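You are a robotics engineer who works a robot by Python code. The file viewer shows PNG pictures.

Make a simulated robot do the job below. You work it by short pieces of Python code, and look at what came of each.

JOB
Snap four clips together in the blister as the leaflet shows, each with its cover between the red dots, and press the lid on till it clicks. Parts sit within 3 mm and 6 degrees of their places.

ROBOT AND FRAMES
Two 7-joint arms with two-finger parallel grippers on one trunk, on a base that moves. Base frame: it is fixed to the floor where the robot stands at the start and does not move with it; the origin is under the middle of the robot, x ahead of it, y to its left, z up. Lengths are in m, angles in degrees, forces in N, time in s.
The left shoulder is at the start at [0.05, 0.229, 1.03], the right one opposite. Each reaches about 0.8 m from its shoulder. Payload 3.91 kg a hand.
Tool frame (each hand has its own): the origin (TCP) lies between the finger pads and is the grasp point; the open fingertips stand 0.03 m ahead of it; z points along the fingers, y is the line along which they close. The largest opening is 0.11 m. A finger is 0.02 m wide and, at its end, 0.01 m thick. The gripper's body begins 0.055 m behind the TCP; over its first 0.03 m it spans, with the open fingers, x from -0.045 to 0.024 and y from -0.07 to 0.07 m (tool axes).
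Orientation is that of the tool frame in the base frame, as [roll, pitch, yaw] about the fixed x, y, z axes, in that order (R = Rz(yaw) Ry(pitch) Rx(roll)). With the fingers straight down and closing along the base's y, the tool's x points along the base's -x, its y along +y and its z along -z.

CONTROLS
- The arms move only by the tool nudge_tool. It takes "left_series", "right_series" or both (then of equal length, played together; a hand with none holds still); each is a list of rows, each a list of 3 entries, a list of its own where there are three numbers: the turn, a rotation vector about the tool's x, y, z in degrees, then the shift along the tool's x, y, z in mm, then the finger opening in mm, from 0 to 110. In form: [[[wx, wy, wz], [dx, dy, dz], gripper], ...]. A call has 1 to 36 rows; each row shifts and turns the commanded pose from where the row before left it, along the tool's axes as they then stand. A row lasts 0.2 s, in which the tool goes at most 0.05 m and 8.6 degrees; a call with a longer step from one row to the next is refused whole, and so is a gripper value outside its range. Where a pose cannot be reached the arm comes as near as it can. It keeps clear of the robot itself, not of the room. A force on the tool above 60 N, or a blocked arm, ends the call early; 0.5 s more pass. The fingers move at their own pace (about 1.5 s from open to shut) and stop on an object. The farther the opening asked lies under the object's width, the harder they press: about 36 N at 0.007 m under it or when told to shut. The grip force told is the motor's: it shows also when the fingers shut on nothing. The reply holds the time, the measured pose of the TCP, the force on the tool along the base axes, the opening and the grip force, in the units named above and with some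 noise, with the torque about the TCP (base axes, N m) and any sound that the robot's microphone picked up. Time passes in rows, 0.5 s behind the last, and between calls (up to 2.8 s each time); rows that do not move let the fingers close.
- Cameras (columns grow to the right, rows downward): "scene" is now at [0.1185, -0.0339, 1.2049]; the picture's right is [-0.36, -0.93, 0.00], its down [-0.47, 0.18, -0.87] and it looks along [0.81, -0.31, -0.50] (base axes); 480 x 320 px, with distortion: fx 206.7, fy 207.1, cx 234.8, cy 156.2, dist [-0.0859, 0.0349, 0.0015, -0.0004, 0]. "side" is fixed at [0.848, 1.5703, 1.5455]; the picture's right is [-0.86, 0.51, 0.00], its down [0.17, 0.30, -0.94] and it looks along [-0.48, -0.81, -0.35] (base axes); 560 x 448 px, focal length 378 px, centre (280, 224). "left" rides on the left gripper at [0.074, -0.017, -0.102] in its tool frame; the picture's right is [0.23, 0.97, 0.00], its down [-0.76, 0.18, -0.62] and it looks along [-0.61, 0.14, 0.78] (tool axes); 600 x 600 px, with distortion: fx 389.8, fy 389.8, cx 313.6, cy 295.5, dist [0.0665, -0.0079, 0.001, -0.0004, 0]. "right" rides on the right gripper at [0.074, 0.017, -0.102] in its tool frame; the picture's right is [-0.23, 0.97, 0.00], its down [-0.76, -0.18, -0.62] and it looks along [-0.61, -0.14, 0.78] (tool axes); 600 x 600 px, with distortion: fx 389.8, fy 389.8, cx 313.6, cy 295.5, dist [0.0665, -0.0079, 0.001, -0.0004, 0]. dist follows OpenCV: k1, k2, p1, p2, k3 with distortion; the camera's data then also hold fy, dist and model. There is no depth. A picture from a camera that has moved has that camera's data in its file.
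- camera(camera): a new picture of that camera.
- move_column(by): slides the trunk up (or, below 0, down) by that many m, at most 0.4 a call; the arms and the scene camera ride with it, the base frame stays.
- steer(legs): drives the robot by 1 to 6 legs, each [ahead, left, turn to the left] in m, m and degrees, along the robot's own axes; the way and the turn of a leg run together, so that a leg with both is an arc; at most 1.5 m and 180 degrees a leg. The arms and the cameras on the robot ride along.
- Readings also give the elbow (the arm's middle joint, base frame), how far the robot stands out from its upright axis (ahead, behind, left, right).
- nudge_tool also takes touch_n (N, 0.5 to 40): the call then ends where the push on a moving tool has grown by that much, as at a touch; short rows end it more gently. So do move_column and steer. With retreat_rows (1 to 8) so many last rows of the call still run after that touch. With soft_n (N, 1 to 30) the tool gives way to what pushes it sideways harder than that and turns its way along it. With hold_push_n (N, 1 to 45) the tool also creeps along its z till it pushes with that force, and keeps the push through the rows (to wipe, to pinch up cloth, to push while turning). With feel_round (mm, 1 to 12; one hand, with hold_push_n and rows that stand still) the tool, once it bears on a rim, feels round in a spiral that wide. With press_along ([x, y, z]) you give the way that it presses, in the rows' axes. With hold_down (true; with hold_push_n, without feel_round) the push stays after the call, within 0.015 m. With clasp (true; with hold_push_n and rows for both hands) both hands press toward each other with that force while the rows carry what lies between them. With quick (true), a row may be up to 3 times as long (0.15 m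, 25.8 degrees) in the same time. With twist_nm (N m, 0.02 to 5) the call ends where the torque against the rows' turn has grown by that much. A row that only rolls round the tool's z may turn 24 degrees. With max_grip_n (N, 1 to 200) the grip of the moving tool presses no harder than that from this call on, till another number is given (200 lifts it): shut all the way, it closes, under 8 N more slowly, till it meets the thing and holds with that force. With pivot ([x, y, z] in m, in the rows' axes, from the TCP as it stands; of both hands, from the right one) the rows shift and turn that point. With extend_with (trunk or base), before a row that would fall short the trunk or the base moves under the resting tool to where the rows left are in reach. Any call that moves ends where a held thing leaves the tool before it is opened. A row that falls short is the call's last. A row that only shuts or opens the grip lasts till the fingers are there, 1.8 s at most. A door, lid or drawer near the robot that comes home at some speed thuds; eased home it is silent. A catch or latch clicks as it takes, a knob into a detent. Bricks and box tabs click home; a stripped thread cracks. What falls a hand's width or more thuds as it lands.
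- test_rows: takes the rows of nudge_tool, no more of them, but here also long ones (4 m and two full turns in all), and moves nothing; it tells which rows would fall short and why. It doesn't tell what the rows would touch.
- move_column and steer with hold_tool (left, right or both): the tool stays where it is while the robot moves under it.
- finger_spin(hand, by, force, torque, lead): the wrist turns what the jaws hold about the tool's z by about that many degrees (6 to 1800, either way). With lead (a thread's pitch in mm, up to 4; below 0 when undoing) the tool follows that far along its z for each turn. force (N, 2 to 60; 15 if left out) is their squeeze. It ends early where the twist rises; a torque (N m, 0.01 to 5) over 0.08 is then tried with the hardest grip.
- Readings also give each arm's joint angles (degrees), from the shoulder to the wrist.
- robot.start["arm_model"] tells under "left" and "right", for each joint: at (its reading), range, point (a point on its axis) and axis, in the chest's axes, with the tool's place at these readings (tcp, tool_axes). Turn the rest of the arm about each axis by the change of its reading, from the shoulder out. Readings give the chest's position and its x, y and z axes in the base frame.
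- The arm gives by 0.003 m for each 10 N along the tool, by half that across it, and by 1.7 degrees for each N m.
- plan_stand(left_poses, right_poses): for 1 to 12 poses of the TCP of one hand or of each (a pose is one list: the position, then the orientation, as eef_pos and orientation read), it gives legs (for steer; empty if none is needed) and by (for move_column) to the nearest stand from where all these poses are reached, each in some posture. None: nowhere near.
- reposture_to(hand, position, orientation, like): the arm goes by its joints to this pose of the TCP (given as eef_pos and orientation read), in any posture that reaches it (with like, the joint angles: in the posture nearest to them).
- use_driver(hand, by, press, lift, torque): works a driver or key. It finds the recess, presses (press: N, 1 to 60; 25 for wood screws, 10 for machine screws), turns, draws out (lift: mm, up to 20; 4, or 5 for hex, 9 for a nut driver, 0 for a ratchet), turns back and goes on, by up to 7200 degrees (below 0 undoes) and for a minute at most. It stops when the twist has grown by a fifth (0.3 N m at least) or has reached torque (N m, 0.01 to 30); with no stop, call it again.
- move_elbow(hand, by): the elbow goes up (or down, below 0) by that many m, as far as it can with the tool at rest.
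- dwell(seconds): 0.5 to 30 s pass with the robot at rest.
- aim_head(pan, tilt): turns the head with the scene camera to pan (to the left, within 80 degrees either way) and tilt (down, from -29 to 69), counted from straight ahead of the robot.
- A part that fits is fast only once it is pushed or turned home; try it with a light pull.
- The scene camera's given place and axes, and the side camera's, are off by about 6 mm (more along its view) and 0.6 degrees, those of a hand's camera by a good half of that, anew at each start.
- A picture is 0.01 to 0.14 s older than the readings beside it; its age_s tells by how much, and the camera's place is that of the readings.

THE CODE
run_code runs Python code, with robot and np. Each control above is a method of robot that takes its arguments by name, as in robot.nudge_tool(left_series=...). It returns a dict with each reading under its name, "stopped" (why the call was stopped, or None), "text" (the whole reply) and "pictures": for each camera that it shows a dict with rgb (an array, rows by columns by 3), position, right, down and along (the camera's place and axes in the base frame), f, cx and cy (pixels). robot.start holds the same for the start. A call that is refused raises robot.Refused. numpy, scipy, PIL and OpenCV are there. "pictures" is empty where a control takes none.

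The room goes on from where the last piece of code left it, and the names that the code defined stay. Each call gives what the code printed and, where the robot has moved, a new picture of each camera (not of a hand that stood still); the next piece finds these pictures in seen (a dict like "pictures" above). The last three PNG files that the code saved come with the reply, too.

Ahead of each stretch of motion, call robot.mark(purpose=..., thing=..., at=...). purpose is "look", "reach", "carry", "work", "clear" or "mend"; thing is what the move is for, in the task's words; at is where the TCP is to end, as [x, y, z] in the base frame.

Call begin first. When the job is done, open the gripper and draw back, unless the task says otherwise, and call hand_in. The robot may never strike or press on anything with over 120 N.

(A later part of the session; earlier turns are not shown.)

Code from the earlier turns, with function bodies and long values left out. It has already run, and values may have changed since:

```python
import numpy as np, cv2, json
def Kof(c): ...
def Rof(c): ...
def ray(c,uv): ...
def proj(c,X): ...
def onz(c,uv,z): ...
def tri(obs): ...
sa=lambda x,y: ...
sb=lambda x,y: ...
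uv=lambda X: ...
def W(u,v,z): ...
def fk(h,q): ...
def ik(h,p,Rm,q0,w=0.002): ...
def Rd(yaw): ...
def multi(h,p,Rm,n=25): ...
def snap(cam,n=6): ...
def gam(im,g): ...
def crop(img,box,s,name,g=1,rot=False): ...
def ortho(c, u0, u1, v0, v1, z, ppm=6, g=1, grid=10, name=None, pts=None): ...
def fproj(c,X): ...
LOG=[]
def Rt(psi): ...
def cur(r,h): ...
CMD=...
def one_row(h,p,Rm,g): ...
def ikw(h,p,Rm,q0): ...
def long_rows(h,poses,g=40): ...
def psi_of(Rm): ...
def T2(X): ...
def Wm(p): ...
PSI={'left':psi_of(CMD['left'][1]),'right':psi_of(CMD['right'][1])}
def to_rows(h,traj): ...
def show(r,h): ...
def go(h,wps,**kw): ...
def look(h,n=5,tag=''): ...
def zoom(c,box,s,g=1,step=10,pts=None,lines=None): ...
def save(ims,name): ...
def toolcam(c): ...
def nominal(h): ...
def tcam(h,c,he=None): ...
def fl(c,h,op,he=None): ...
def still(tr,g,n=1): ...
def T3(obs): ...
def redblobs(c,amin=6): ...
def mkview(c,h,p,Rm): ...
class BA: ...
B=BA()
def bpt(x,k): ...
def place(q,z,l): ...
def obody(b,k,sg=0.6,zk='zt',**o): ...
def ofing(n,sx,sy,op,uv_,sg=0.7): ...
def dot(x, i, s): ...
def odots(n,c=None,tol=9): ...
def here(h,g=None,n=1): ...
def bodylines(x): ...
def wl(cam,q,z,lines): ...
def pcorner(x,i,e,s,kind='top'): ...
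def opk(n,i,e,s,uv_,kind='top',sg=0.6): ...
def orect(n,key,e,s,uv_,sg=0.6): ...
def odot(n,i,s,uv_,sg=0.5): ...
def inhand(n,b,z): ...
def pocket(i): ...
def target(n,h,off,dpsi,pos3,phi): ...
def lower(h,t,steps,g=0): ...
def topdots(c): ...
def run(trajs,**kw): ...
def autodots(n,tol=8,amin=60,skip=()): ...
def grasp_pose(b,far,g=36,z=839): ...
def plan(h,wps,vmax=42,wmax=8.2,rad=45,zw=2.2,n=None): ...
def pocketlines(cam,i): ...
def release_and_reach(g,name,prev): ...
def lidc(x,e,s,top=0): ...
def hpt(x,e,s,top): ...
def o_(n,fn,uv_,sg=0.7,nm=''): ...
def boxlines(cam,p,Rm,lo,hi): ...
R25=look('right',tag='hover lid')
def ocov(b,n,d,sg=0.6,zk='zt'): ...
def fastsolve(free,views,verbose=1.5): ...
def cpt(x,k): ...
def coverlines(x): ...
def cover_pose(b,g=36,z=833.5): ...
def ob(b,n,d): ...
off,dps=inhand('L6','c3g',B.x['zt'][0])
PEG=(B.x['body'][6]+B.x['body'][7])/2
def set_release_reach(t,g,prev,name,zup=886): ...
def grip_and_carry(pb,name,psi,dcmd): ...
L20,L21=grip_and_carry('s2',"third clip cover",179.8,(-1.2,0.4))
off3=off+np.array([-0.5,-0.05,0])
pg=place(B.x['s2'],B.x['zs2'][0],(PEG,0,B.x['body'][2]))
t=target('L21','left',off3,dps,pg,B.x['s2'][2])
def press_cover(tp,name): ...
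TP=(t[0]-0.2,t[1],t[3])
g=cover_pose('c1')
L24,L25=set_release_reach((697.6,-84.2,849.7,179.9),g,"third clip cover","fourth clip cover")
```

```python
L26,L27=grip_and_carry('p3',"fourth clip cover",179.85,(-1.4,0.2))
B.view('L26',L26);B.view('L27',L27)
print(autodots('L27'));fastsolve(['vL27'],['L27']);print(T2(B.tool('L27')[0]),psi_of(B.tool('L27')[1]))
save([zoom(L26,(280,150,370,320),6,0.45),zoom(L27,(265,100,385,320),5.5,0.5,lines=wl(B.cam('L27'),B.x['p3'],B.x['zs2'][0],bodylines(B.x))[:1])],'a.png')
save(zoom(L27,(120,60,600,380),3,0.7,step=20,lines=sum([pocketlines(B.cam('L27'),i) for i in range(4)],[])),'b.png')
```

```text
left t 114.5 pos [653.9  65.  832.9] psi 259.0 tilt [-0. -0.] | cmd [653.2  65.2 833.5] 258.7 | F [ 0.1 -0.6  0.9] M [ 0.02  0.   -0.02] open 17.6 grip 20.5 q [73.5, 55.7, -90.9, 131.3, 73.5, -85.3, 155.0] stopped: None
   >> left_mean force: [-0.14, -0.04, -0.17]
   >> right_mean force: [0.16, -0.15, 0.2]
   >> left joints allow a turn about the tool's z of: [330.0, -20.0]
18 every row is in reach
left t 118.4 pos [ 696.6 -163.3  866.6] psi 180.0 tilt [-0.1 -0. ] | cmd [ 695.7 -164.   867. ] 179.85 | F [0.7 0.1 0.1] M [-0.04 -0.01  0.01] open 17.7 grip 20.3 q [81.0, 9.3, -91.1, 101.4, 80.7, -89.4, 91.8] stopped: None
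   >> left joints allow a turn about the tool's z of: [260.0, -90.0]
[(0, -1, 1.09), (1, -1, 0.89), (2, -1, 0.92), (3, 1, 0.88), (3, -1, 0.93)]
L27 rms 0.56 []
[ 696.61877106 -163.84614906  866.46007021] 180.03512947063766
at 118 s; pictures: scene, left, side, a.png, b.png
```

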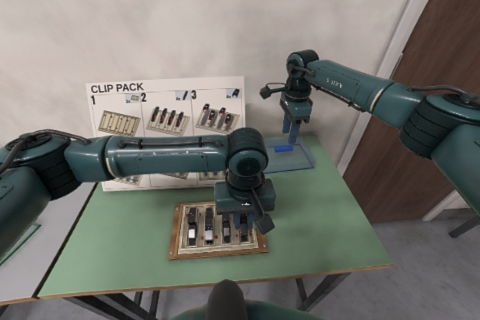

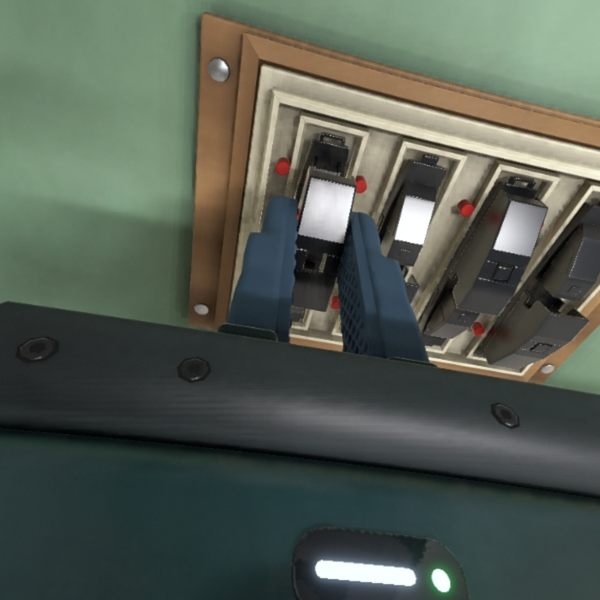

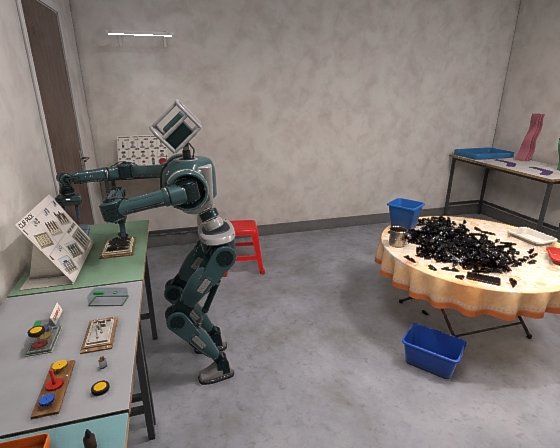

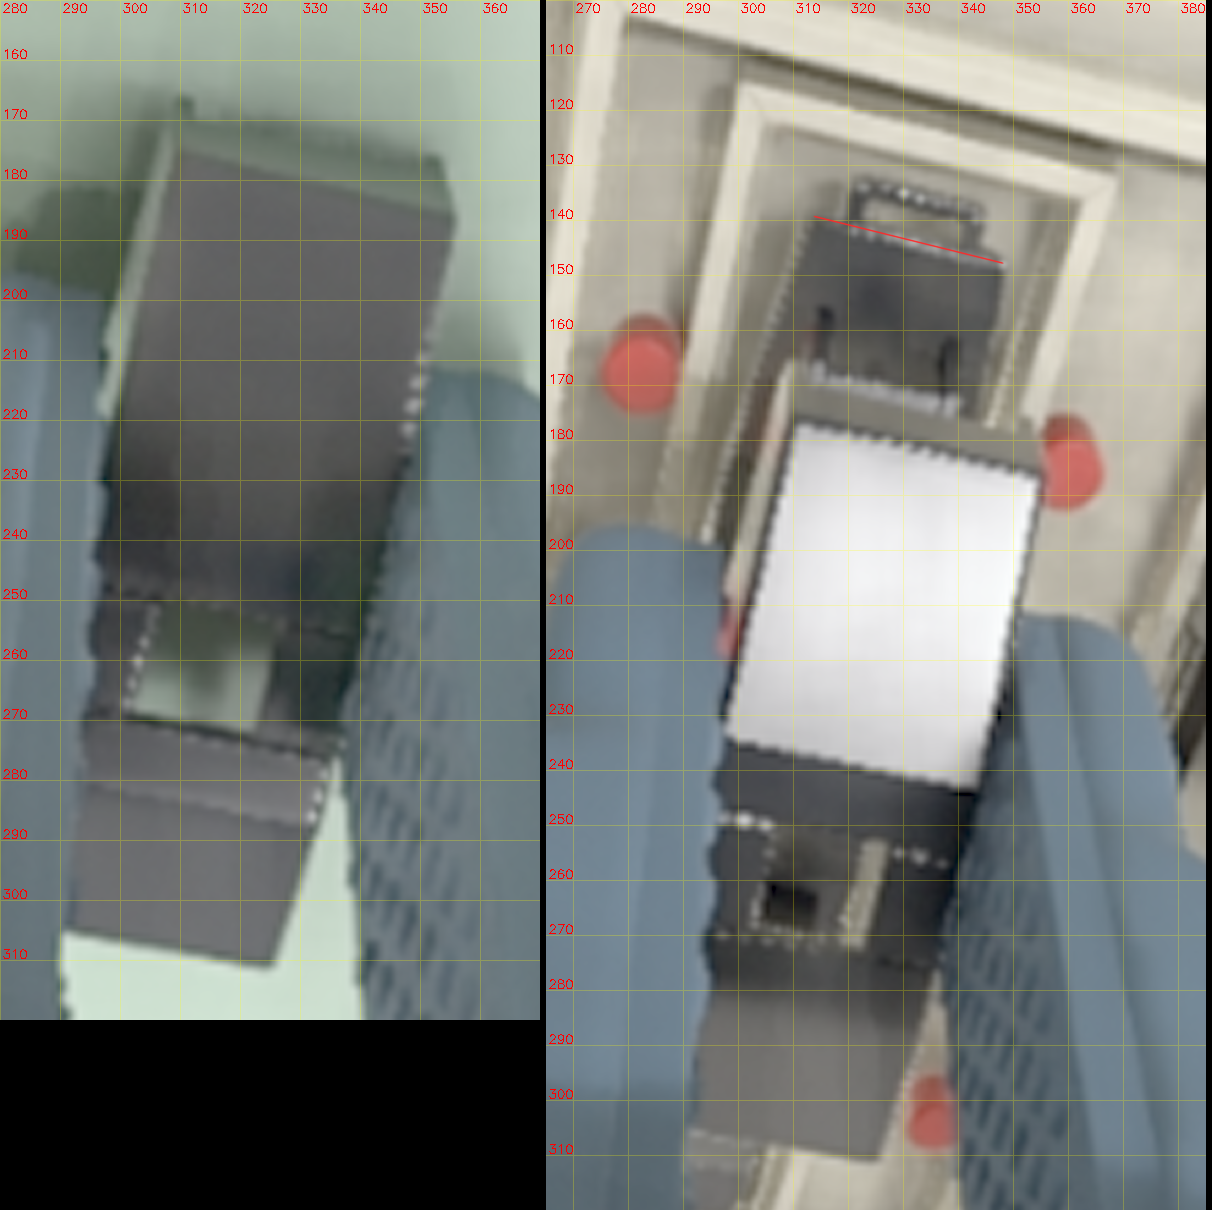

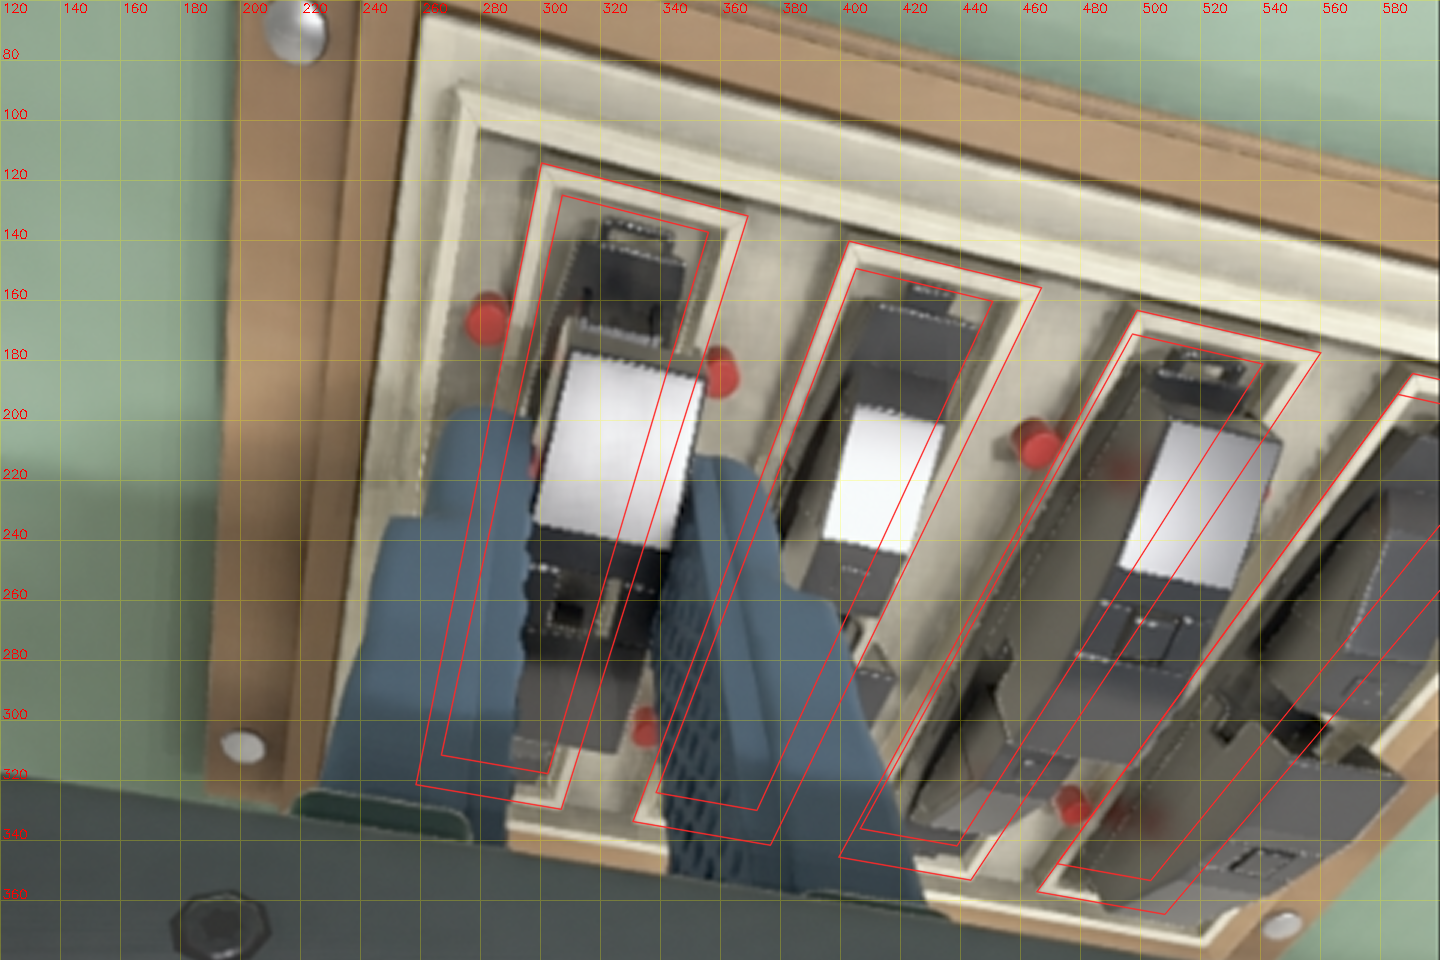

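```python
off4=off+np.array([-2.2,-0.05,0])
for a in [(3,-1,-1,(300,115)),(3,-1,1,(369,132.3)),(2,-1,-1,(403,140.7)),(2,-1,1,(467,156))]: opk('L27',*a)
ob('p3','L27',{'At+':(313,139.7),'At-':(348.3,148.5)})
fastsolve(['vL27','p3'],['L27','R24']);B.pr_('p3')
pg=place(B.x['p3'],B.x['zs2'][0],(PEG,0,B.x['body'][2]))
t=target('L27','left',off4,dps,pg,B.x['p3'][2]);print(pg,t)
assert abs(t[0]-695.7)<2.5 and abs(t[1]+164)<2
TP=(t[0]-0.1,t[1],t[3])
L28,L29=press_cover(TP,"fourth clip cover")
```

```text
R24 rms 0.43 []
L27 rms 0.45 []
p3 [ 717.88 -164.44  179.46] +- [0.06 0.07 0.12]
(np.float64(700.6694523961921), np.float64(-164.27580492540392), np.float64(815.2909246936873)) [ 694.06461119 -164.70958681  849.72844074  179.60645303]
left t 121.2 pos [ 693.9 -165.5  849.6] psi 179.4 tilt [ 0.1 -0.2] | cmd [ 694.  -164.7  844. ] 179.61 | F [-0.7 -0.4 11. ] M [-0.08 -0.03  0.  ] open 17.7 grip 20.9 q [79.3, 9.2, -92.4, 101.2, 78.6, -88.0, 91.6] stopped: None
   >> left joints allow a turn about the tool's z of: [260.0, -80.0]
   >> heard: snap
left t 122.0 pos [ 694.4 -165.1  851.8] psi 179.4 tilt [-0.3 -0.1] | cmd [ 694.  -164.7  853. ] 179.61 | F [-1.1 -0.1  0.8] M [-0.02 -0.   -0.01] open 17.7 grip 20.6 q [79.5, 9.2, -92.1, 101.3, 79.0, -88.5, 91.7] stopped: None
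   >> left joints allow a turn about the tool's z of: [260.0, -80.0]
at 122 s; pictures: scene, left, side, a.png
```

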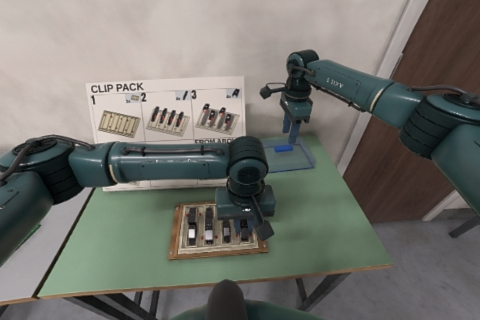

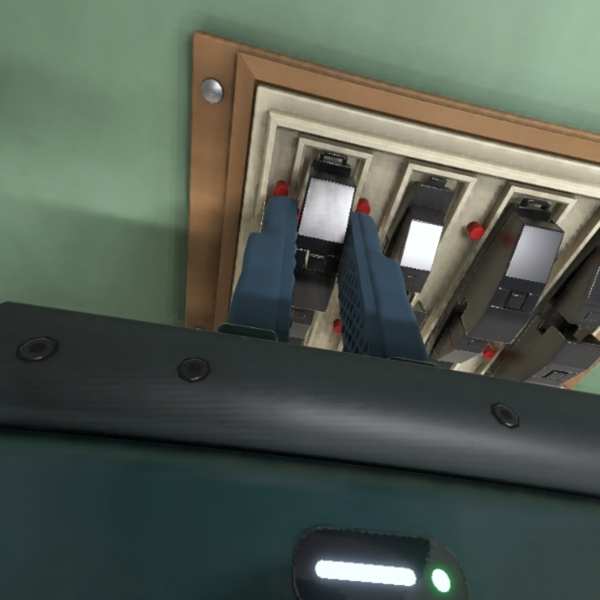

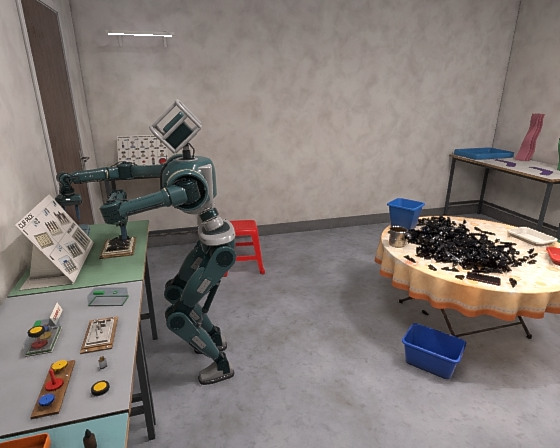

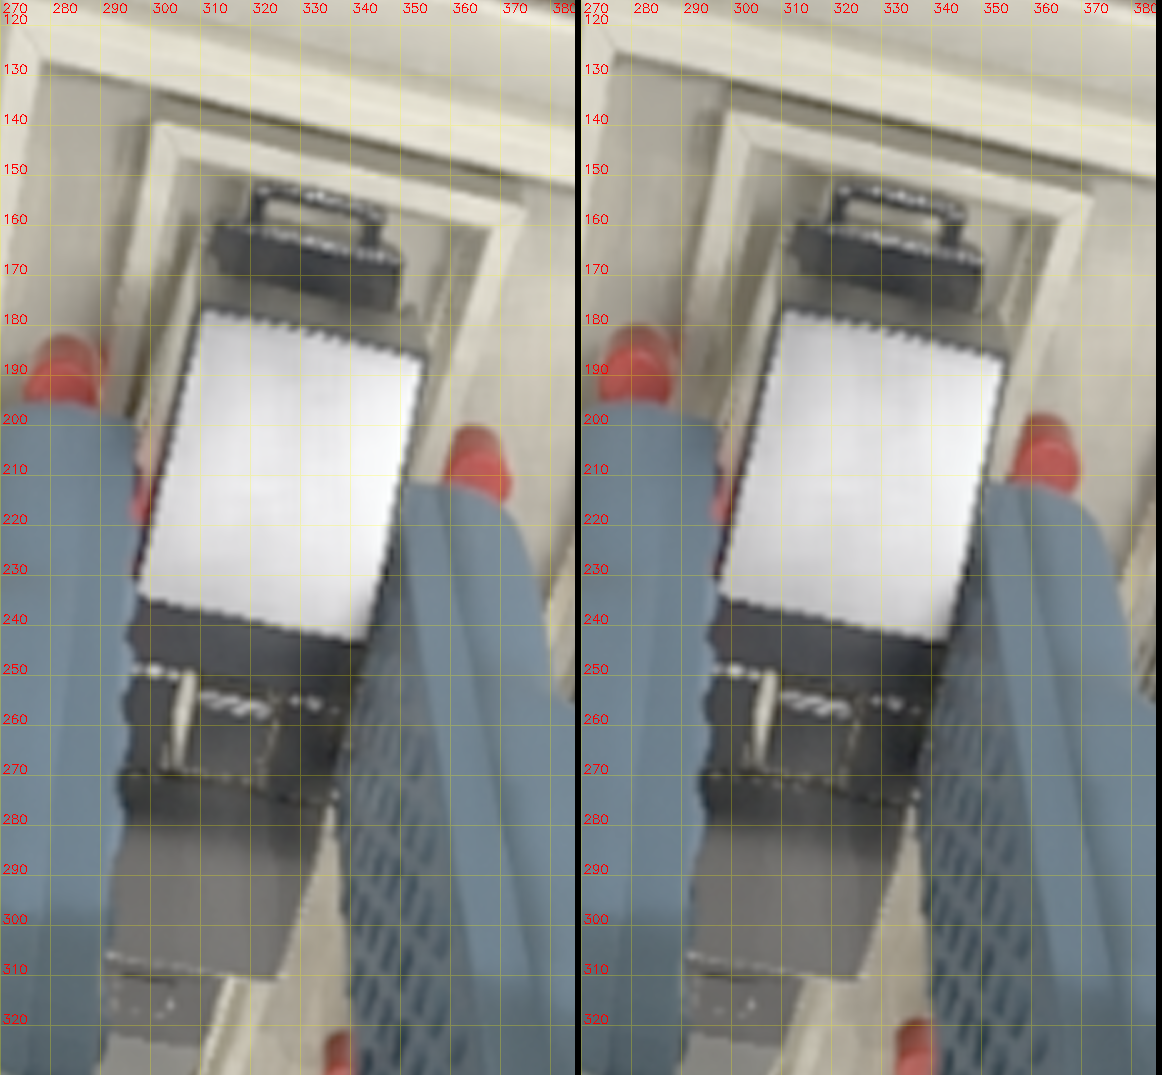

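```python
t=(694.4,-164.9,849.7,179.6)
L30,_=set_release_reach(t,None,"fourth clip cover",None)
tg=(735,105,975,90,110)
tr=plan('left',[(t[0],t[1],895,t[3],25),tg],rad=60)
tt=robot.test_rows(left_series=to_rows('left',tr))['text'];print(len(tr),tt); assert 'every row' in tt
robot.mark(purpose="clear",thing="blister with the four clips",at=list(Wm(tg[:3])))
r=run({'left':tr})
L31=look('left',tag='rest');B.view('L31',L31)
S6=snap('scene')
save(zoom(L30,(255,115,385,345),5,0.5),'a.png')
save(zoom(S6,(160,190,280,270),10,0.6,step=0),'b.png')
save(zoom(R25,(110,0,470,330),3.5,0.9,step=20),'c.png')
```

```text
left t 122.5 pos [ 693.4 -166.1  850.7] psi 179.4 tilt [-0.3 -0.1] | cmd [ 694.4 -164.9  849.7] 179.6 | F [-0.3  0.3  0.4] M [-0.02  0.01  0.  ] open 17.7 grip 20.5 q [79.3, 9.0, -92.3, 100.9, 78.8, -88.3, 91.5] stopped: None
   >> left joints allow a turn about the tool's z of: [260.0, -80.0]
left t 123.1 pos [ 693.9 -165.5  848.7] psi 179.4 tilt [-0.2 -0.1] | cmd [ 694.4 -164.9  849.7] 179.6 | F [-0.8  0.7 -1. ] M [-0.03  0.    0.02] open 24.8 grip 0.0 q [79.2, 9.1, -92.4, 101.0, 78.7, -88.2, 91.5] stopped: None
   >> left_mean force: [-0.23, 0.02, 0.2]
   >> right_mean force: [0.24, 0.13, 0.3]
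   >> left joints allow a turn about the tool's z of: [260.0, -80.0]
16 every row is in reach
left t 126.8 pos [735.3 103.2 975.6] psi 89.9 tilt [0.2 0.3] | cmd [735. 105. 975.] 90.0 | F [0.7 0.3 0.2] M [ 0.   -0.02 -0.02] open 110.0 grip 0.0 q [88.5, 55.5, -78.4, 115.8, 93.8, -100.1, -30.1] stopped: None
   >> left joints allow a turn about the tool's z of: [140.0, -200.0]
at 127 s; pictures: scene, left, side, a.png, b.png, c.png
```

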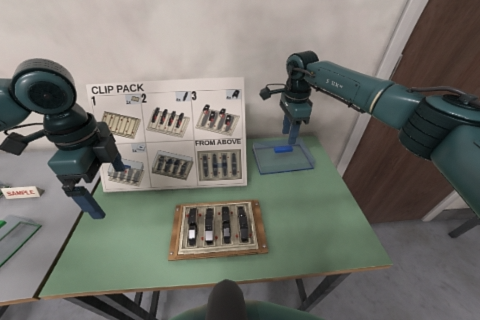

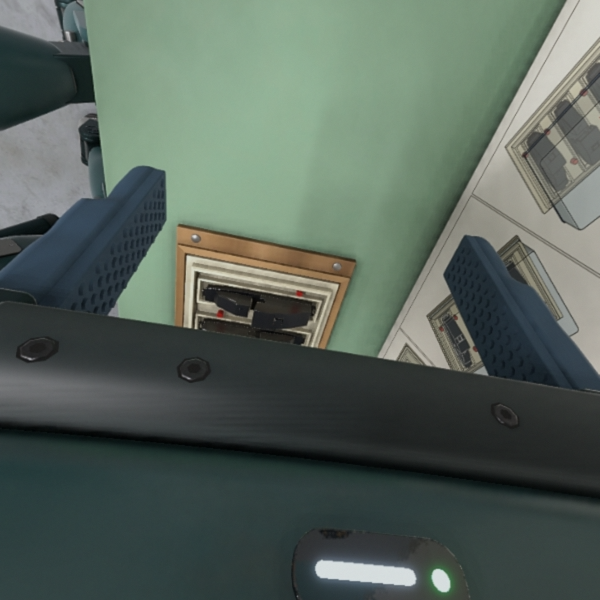

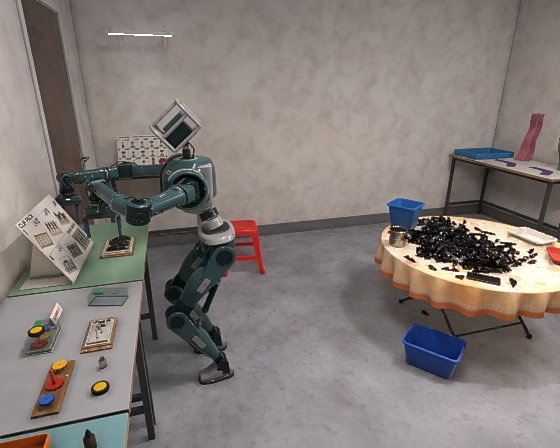

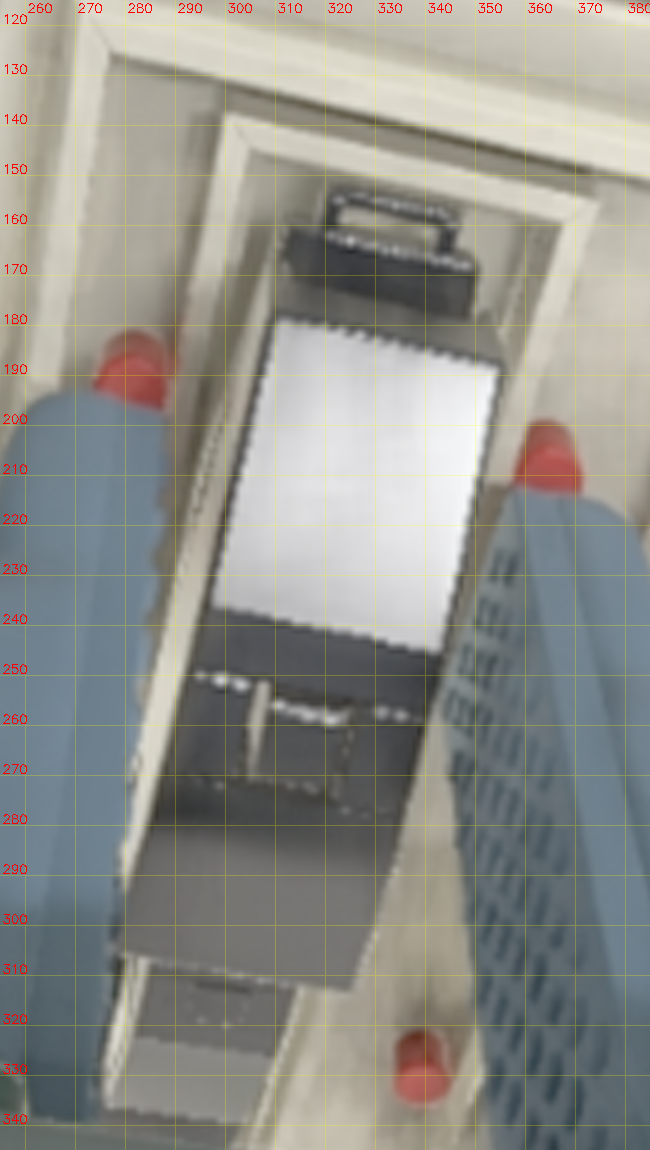

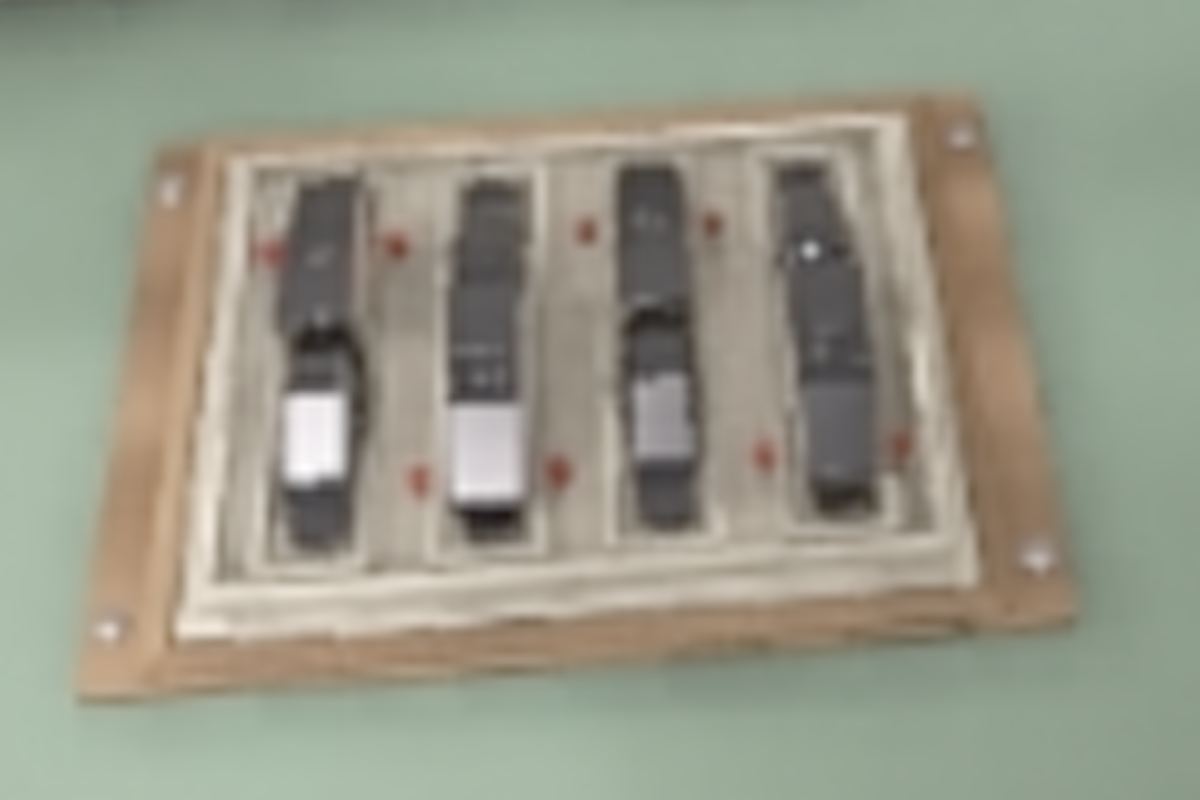

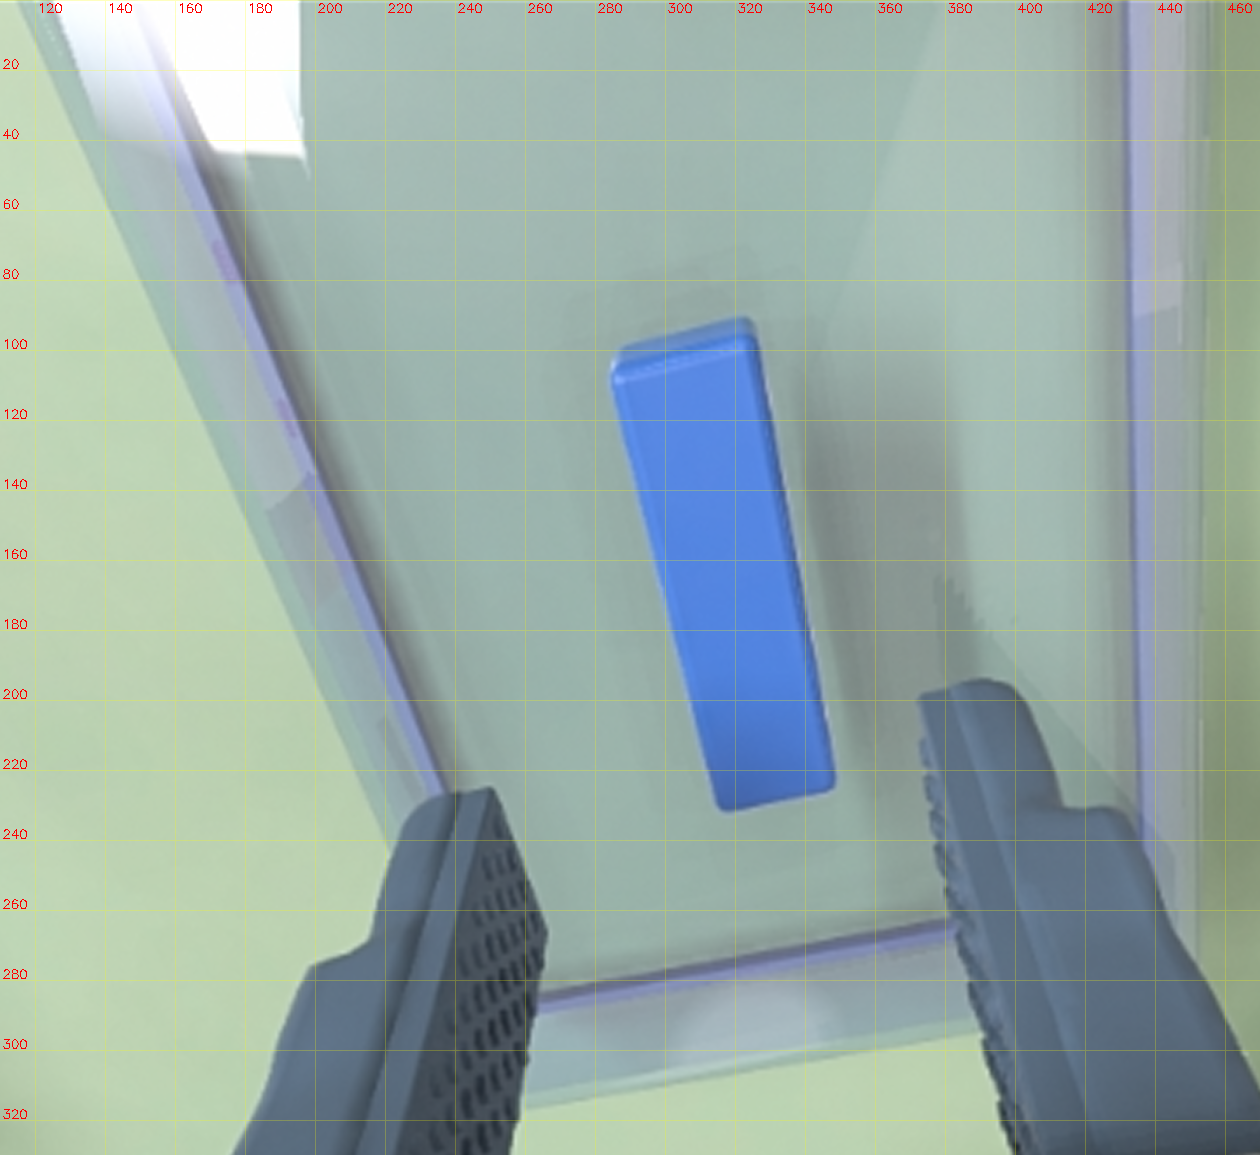

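```python
R26=look('right',tag='hover lid b');B.view('R26',R26)
print([T2(cur(x,'right')[0]).round(1) for x in LOG[-4:]])
d=np.abs(R26['rgbf']-R25['rgbf'])[80:240,270:360].mean();print(d)
save([zoom(R26,(275,80,360,240),7,0.9),zoom(R25,(275,80,360,240),7,0.9)],'a.png')
```

```text
[array([ 948.9, -333.3,  916.4]), array([ 949. , -333.4,  916.4]), array([ 948.9, -333.3,  916.3]), array([ 948.9, -333.4,  916.3])]
16.068459
at 127 s; pictures: a.png
```

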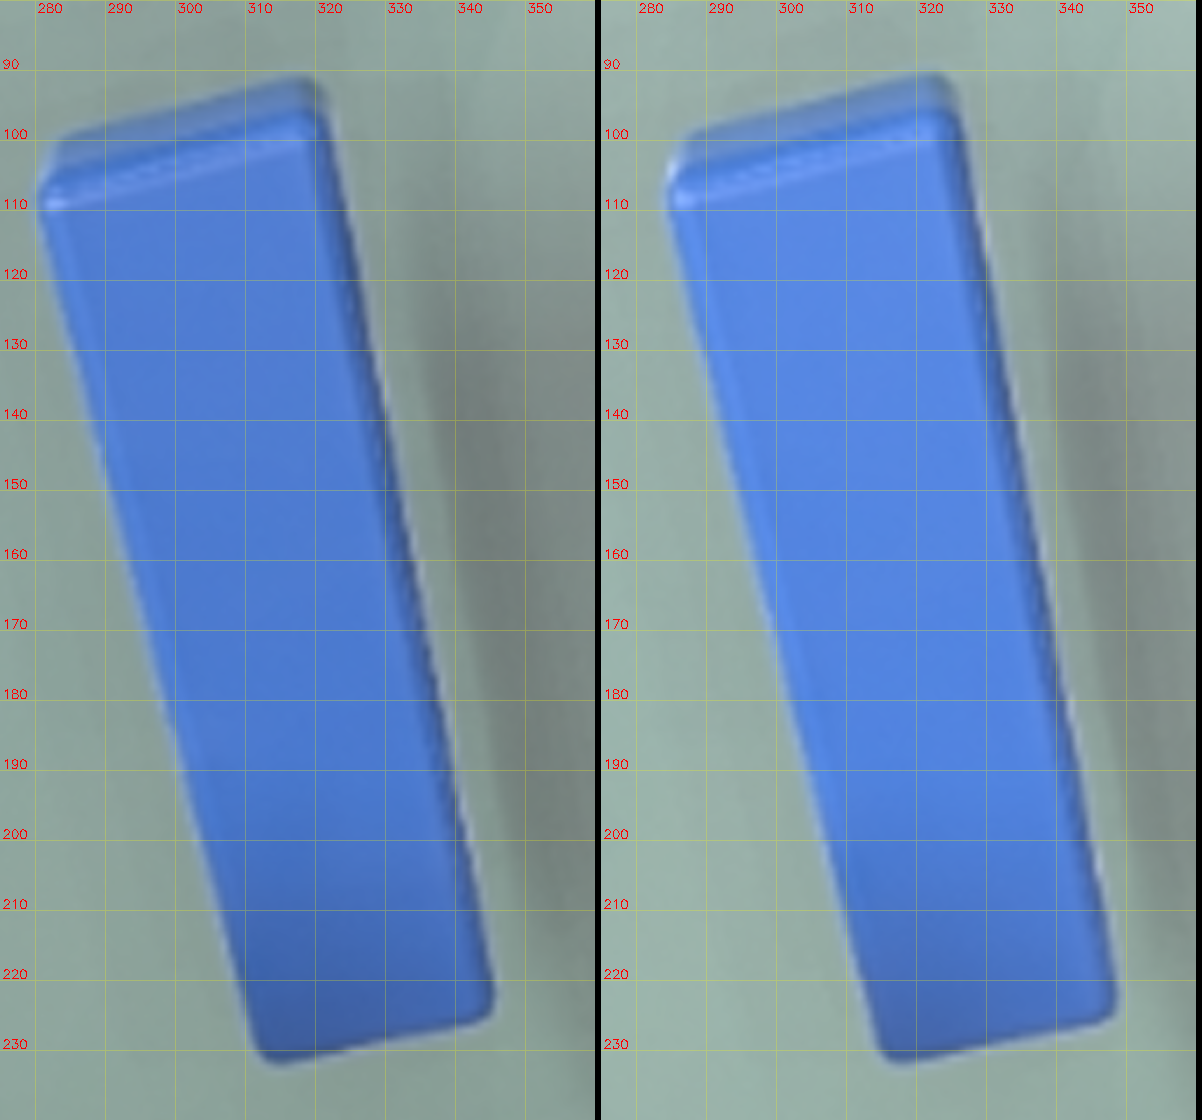

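```python
for e,s,tp,p in[(-1,1,1,(280.3,108)),(1,1,1,(322,98)),(-1,-1,1,(312.3,233)),(1,-1,1,(346.5,225.5)),(-1,1,0,(283,99.7)),(1,1,0,(321,90))]:
    o_('R26',lambda x,e=e,s=s,tp=tp:hpt(x,e,s,tp),p,nm='handle')
fastsolve(['lid','lidd','hand','vR26'],['R2','R20','R15','L2','R26'])
B.pr_('lid','lidd','hand');print(T2(B.tool('R26')[0]),psi_of(B.tool('R26')[1]),T2(CMD['right'][0]))
```

```text
R2 rms 0.47 []
L2 rms 0.53 [('c1F+', (-2.0, 0.7))]
R15 rms 0.48 []
R20 rms 0.38 []
R26 rms 0.59 []
lid [ 950.67 -324.96    2.81] +- [0.38 0.17 0.09]
lidd [62.1  88.18  3.42] +- [0.4  0.15 0.58]
hand [ 8.48 29.19 33.67 45.13] +- [0.13 0.19 0.89 0.63]
[ 948.66166294 -333.25362017  915.87870029] 93.04753953553829 [ 949.7 -334.   915. ]
at 127 s; pictures: none, as the robot has not moved
```

```python
g=(951.5,-325.6,865.2,92.7,38)
tr=plan('right',[(g[0],g[1],890,g[3],38),g],vmax=28)
print(tr.round(1),robot.test_rows(right_series=to_rows('right',tr))['text'])
robot.mark(purpose="reach",thing="lid",at=list(Wm(g[:3])))
r=run({'right':tr})
R27=look('right',tag='at lid')
save(zoom(R27,(120,60,520,380),3.3,0.9,step=20),'a.png')
```

```text
[[ 950.  -332.6  911.    92.9   38. ]
 [ 950.6 -329.9  902.9   92.8   38. ]
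 [ 951.2 -327.1  892.8   92.7   38. ]
 [ 951.5 -325.8  882.6   92.7   38. ]
 [ 951.5 -325.6  873.4   92.7   38. ]
 [ 951.5 -325.6  867.6   92.7   38. ]
 [ 951.5 -325.6  865.2   92.7   38. ]] every row is in reach
right t 128.6 pos [ 949.4 -324.6  865.2] psi 93.0 tilt [0.1 0. ] | cmd [ 951.5 -325.6  865.2] 92.7 | F [ 0.8 -0.3 -0.4] M [-0.01  0.02  0.  ] open 38.7 grip 0.0 q [82.4, 21.7, -85.8, 49.7, -96.3, 86.6, -64.7] stopped: None
   >> right joints allow a turn about the tool's z of: [240.0, -100.0]
at 129 s; pictures: scene, right, side, a.png
```

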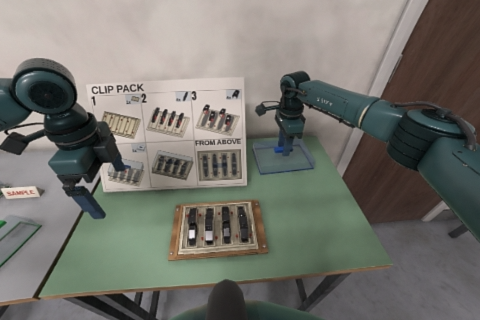

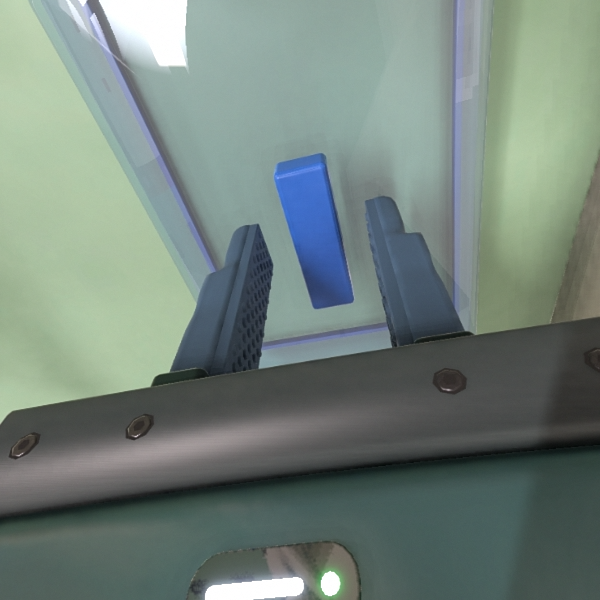

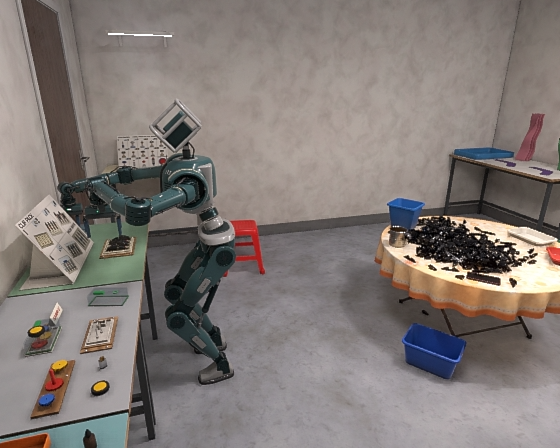

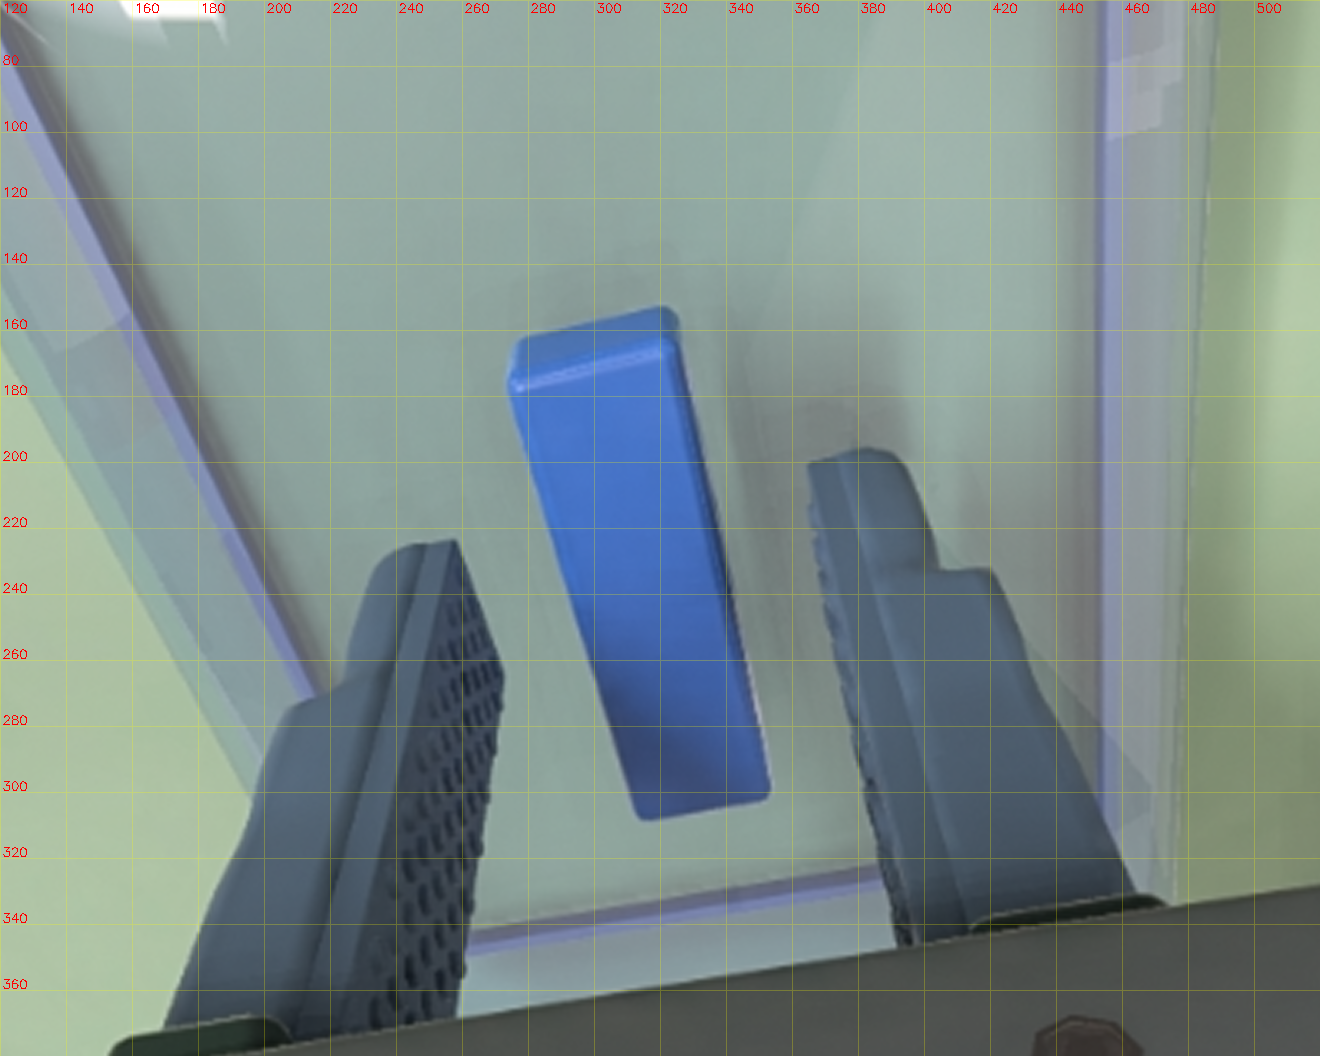

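```python
r=run({'right':here('right',0)},max_grip_n=200)
R28=look('right',tag='lid gripped');B.view('R28',R28)
assert 0.013<r['right_opening']<0.02
c0=T2(CMD['right'][0])
tg=(717.9,-104.8,892,89.45,0)
tr=still(plan('right',[(c0[0],c0[1],928,PSI['right'],0),(745,-300,928,91,0),(tg[0],tg[1],928,tg[3],0),tg],vmax=38,rad=60),0,2)
tt=robot.test_rows(right_series=to_rows('right',tr))['text'];print(tr.round(),tt); assert 'every row' in tt
robot.mark(purpose="carry",thing="lid",at=list(Wm(tg[:3])))
r=run({'right':tr})
R29=look('right',tag='lid hover');B.view('R29',R29)
L32=look('left',tag='lid hover')
save([zoom(R28,(260,140,370,320),5,0.9),zoom(R29,(260,140,370,320),5,0.9)],'a.png')
save(zoom(R29,(40,0,520,380),3,0.9,step=20),'b.png')
save(zoom(L32,(160,210,370,360),6,0.8),'c.png')
```

```text
right t 129.3 pos [ 949.3 -324.8  865.1] psi 93.0 tilt [-0.  0.] | cmd [ 951.5 -325.6  865.2] 92.7 | F [-0.7 -0.7  0.5] M [-0.02 -0.   -0.02] open 16.7 grip 36.1 q [82.4, 21.7, -85.8, 49.8, -96.3, 86.6, -64.7] stopped: None
   >> left_mean force: [-0.04, -0.15, -0.16]
   >> right_mean force: [0.15, -0.08, 0.08]
   >> right joints allow a turn about the tool's z of: [240.0, -100.0]
[[ 952. -326.  872.   93.    0.]
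 [ 952. -326.  885.   93.    0.]
 [ 951. -326.  902.   93.    0.]
 [ 945. -325.  916.   93.    0.]
 [ 927. -323.  924.   93.    0.]
 [ 898. -319.  928.   92.    0.]
 [ 862. -315.  928.   92.    0.]
 [ 825. -310.  928.   92.    0.]
 [ 790. -305.  928.   91.    0.]
 [ 762. -291.  928.   91.    0.]
 [ 744. -267.  928.   91.    0.]
 [ 736. -234.  928.   90.    0.]
 [ 731. -198.  928.   90.    0.]
 [ 726. -161.  928.   90.    0.]
 [ 721. -127.  927.   90.    0.]
 [ 718. -108.  919.   89.    0.]
 [ 718. -105.  905.   89.    0.]
 [ 718. -105.  896.   89.    0.]
 [ 718. -105.  892.   89.    0.]
 [ 718. -105.  892.   89.    0.]
 [ 718. -105.  892.   89.    0.]] every row is in reach
right t 133.6 pos [ 715.8 -103.8  892.5] psi 89.8 tilt [-0.1 -0.2] | cmd [ 717.9 -104.8  892. ] 89.45 | F [ 0.6 -0.8 -0.5] M [-0.01  0.03  0.03] open 16.7 grip 36.1 q [82.5, 13.0, -88.0, 101.5, -97.3, 91.8, -1.2] stopped: None
   >> left_mean force: [0.15, -0.22, -0.57]
   >> right_mean force: [-0.74, -0.25, -0.45]
   >> right joints allow a turn about the tool's z of: [180.0, -170.0]
at 134 s; pictures: scene, right, side, a.png, b.png, c.png
```

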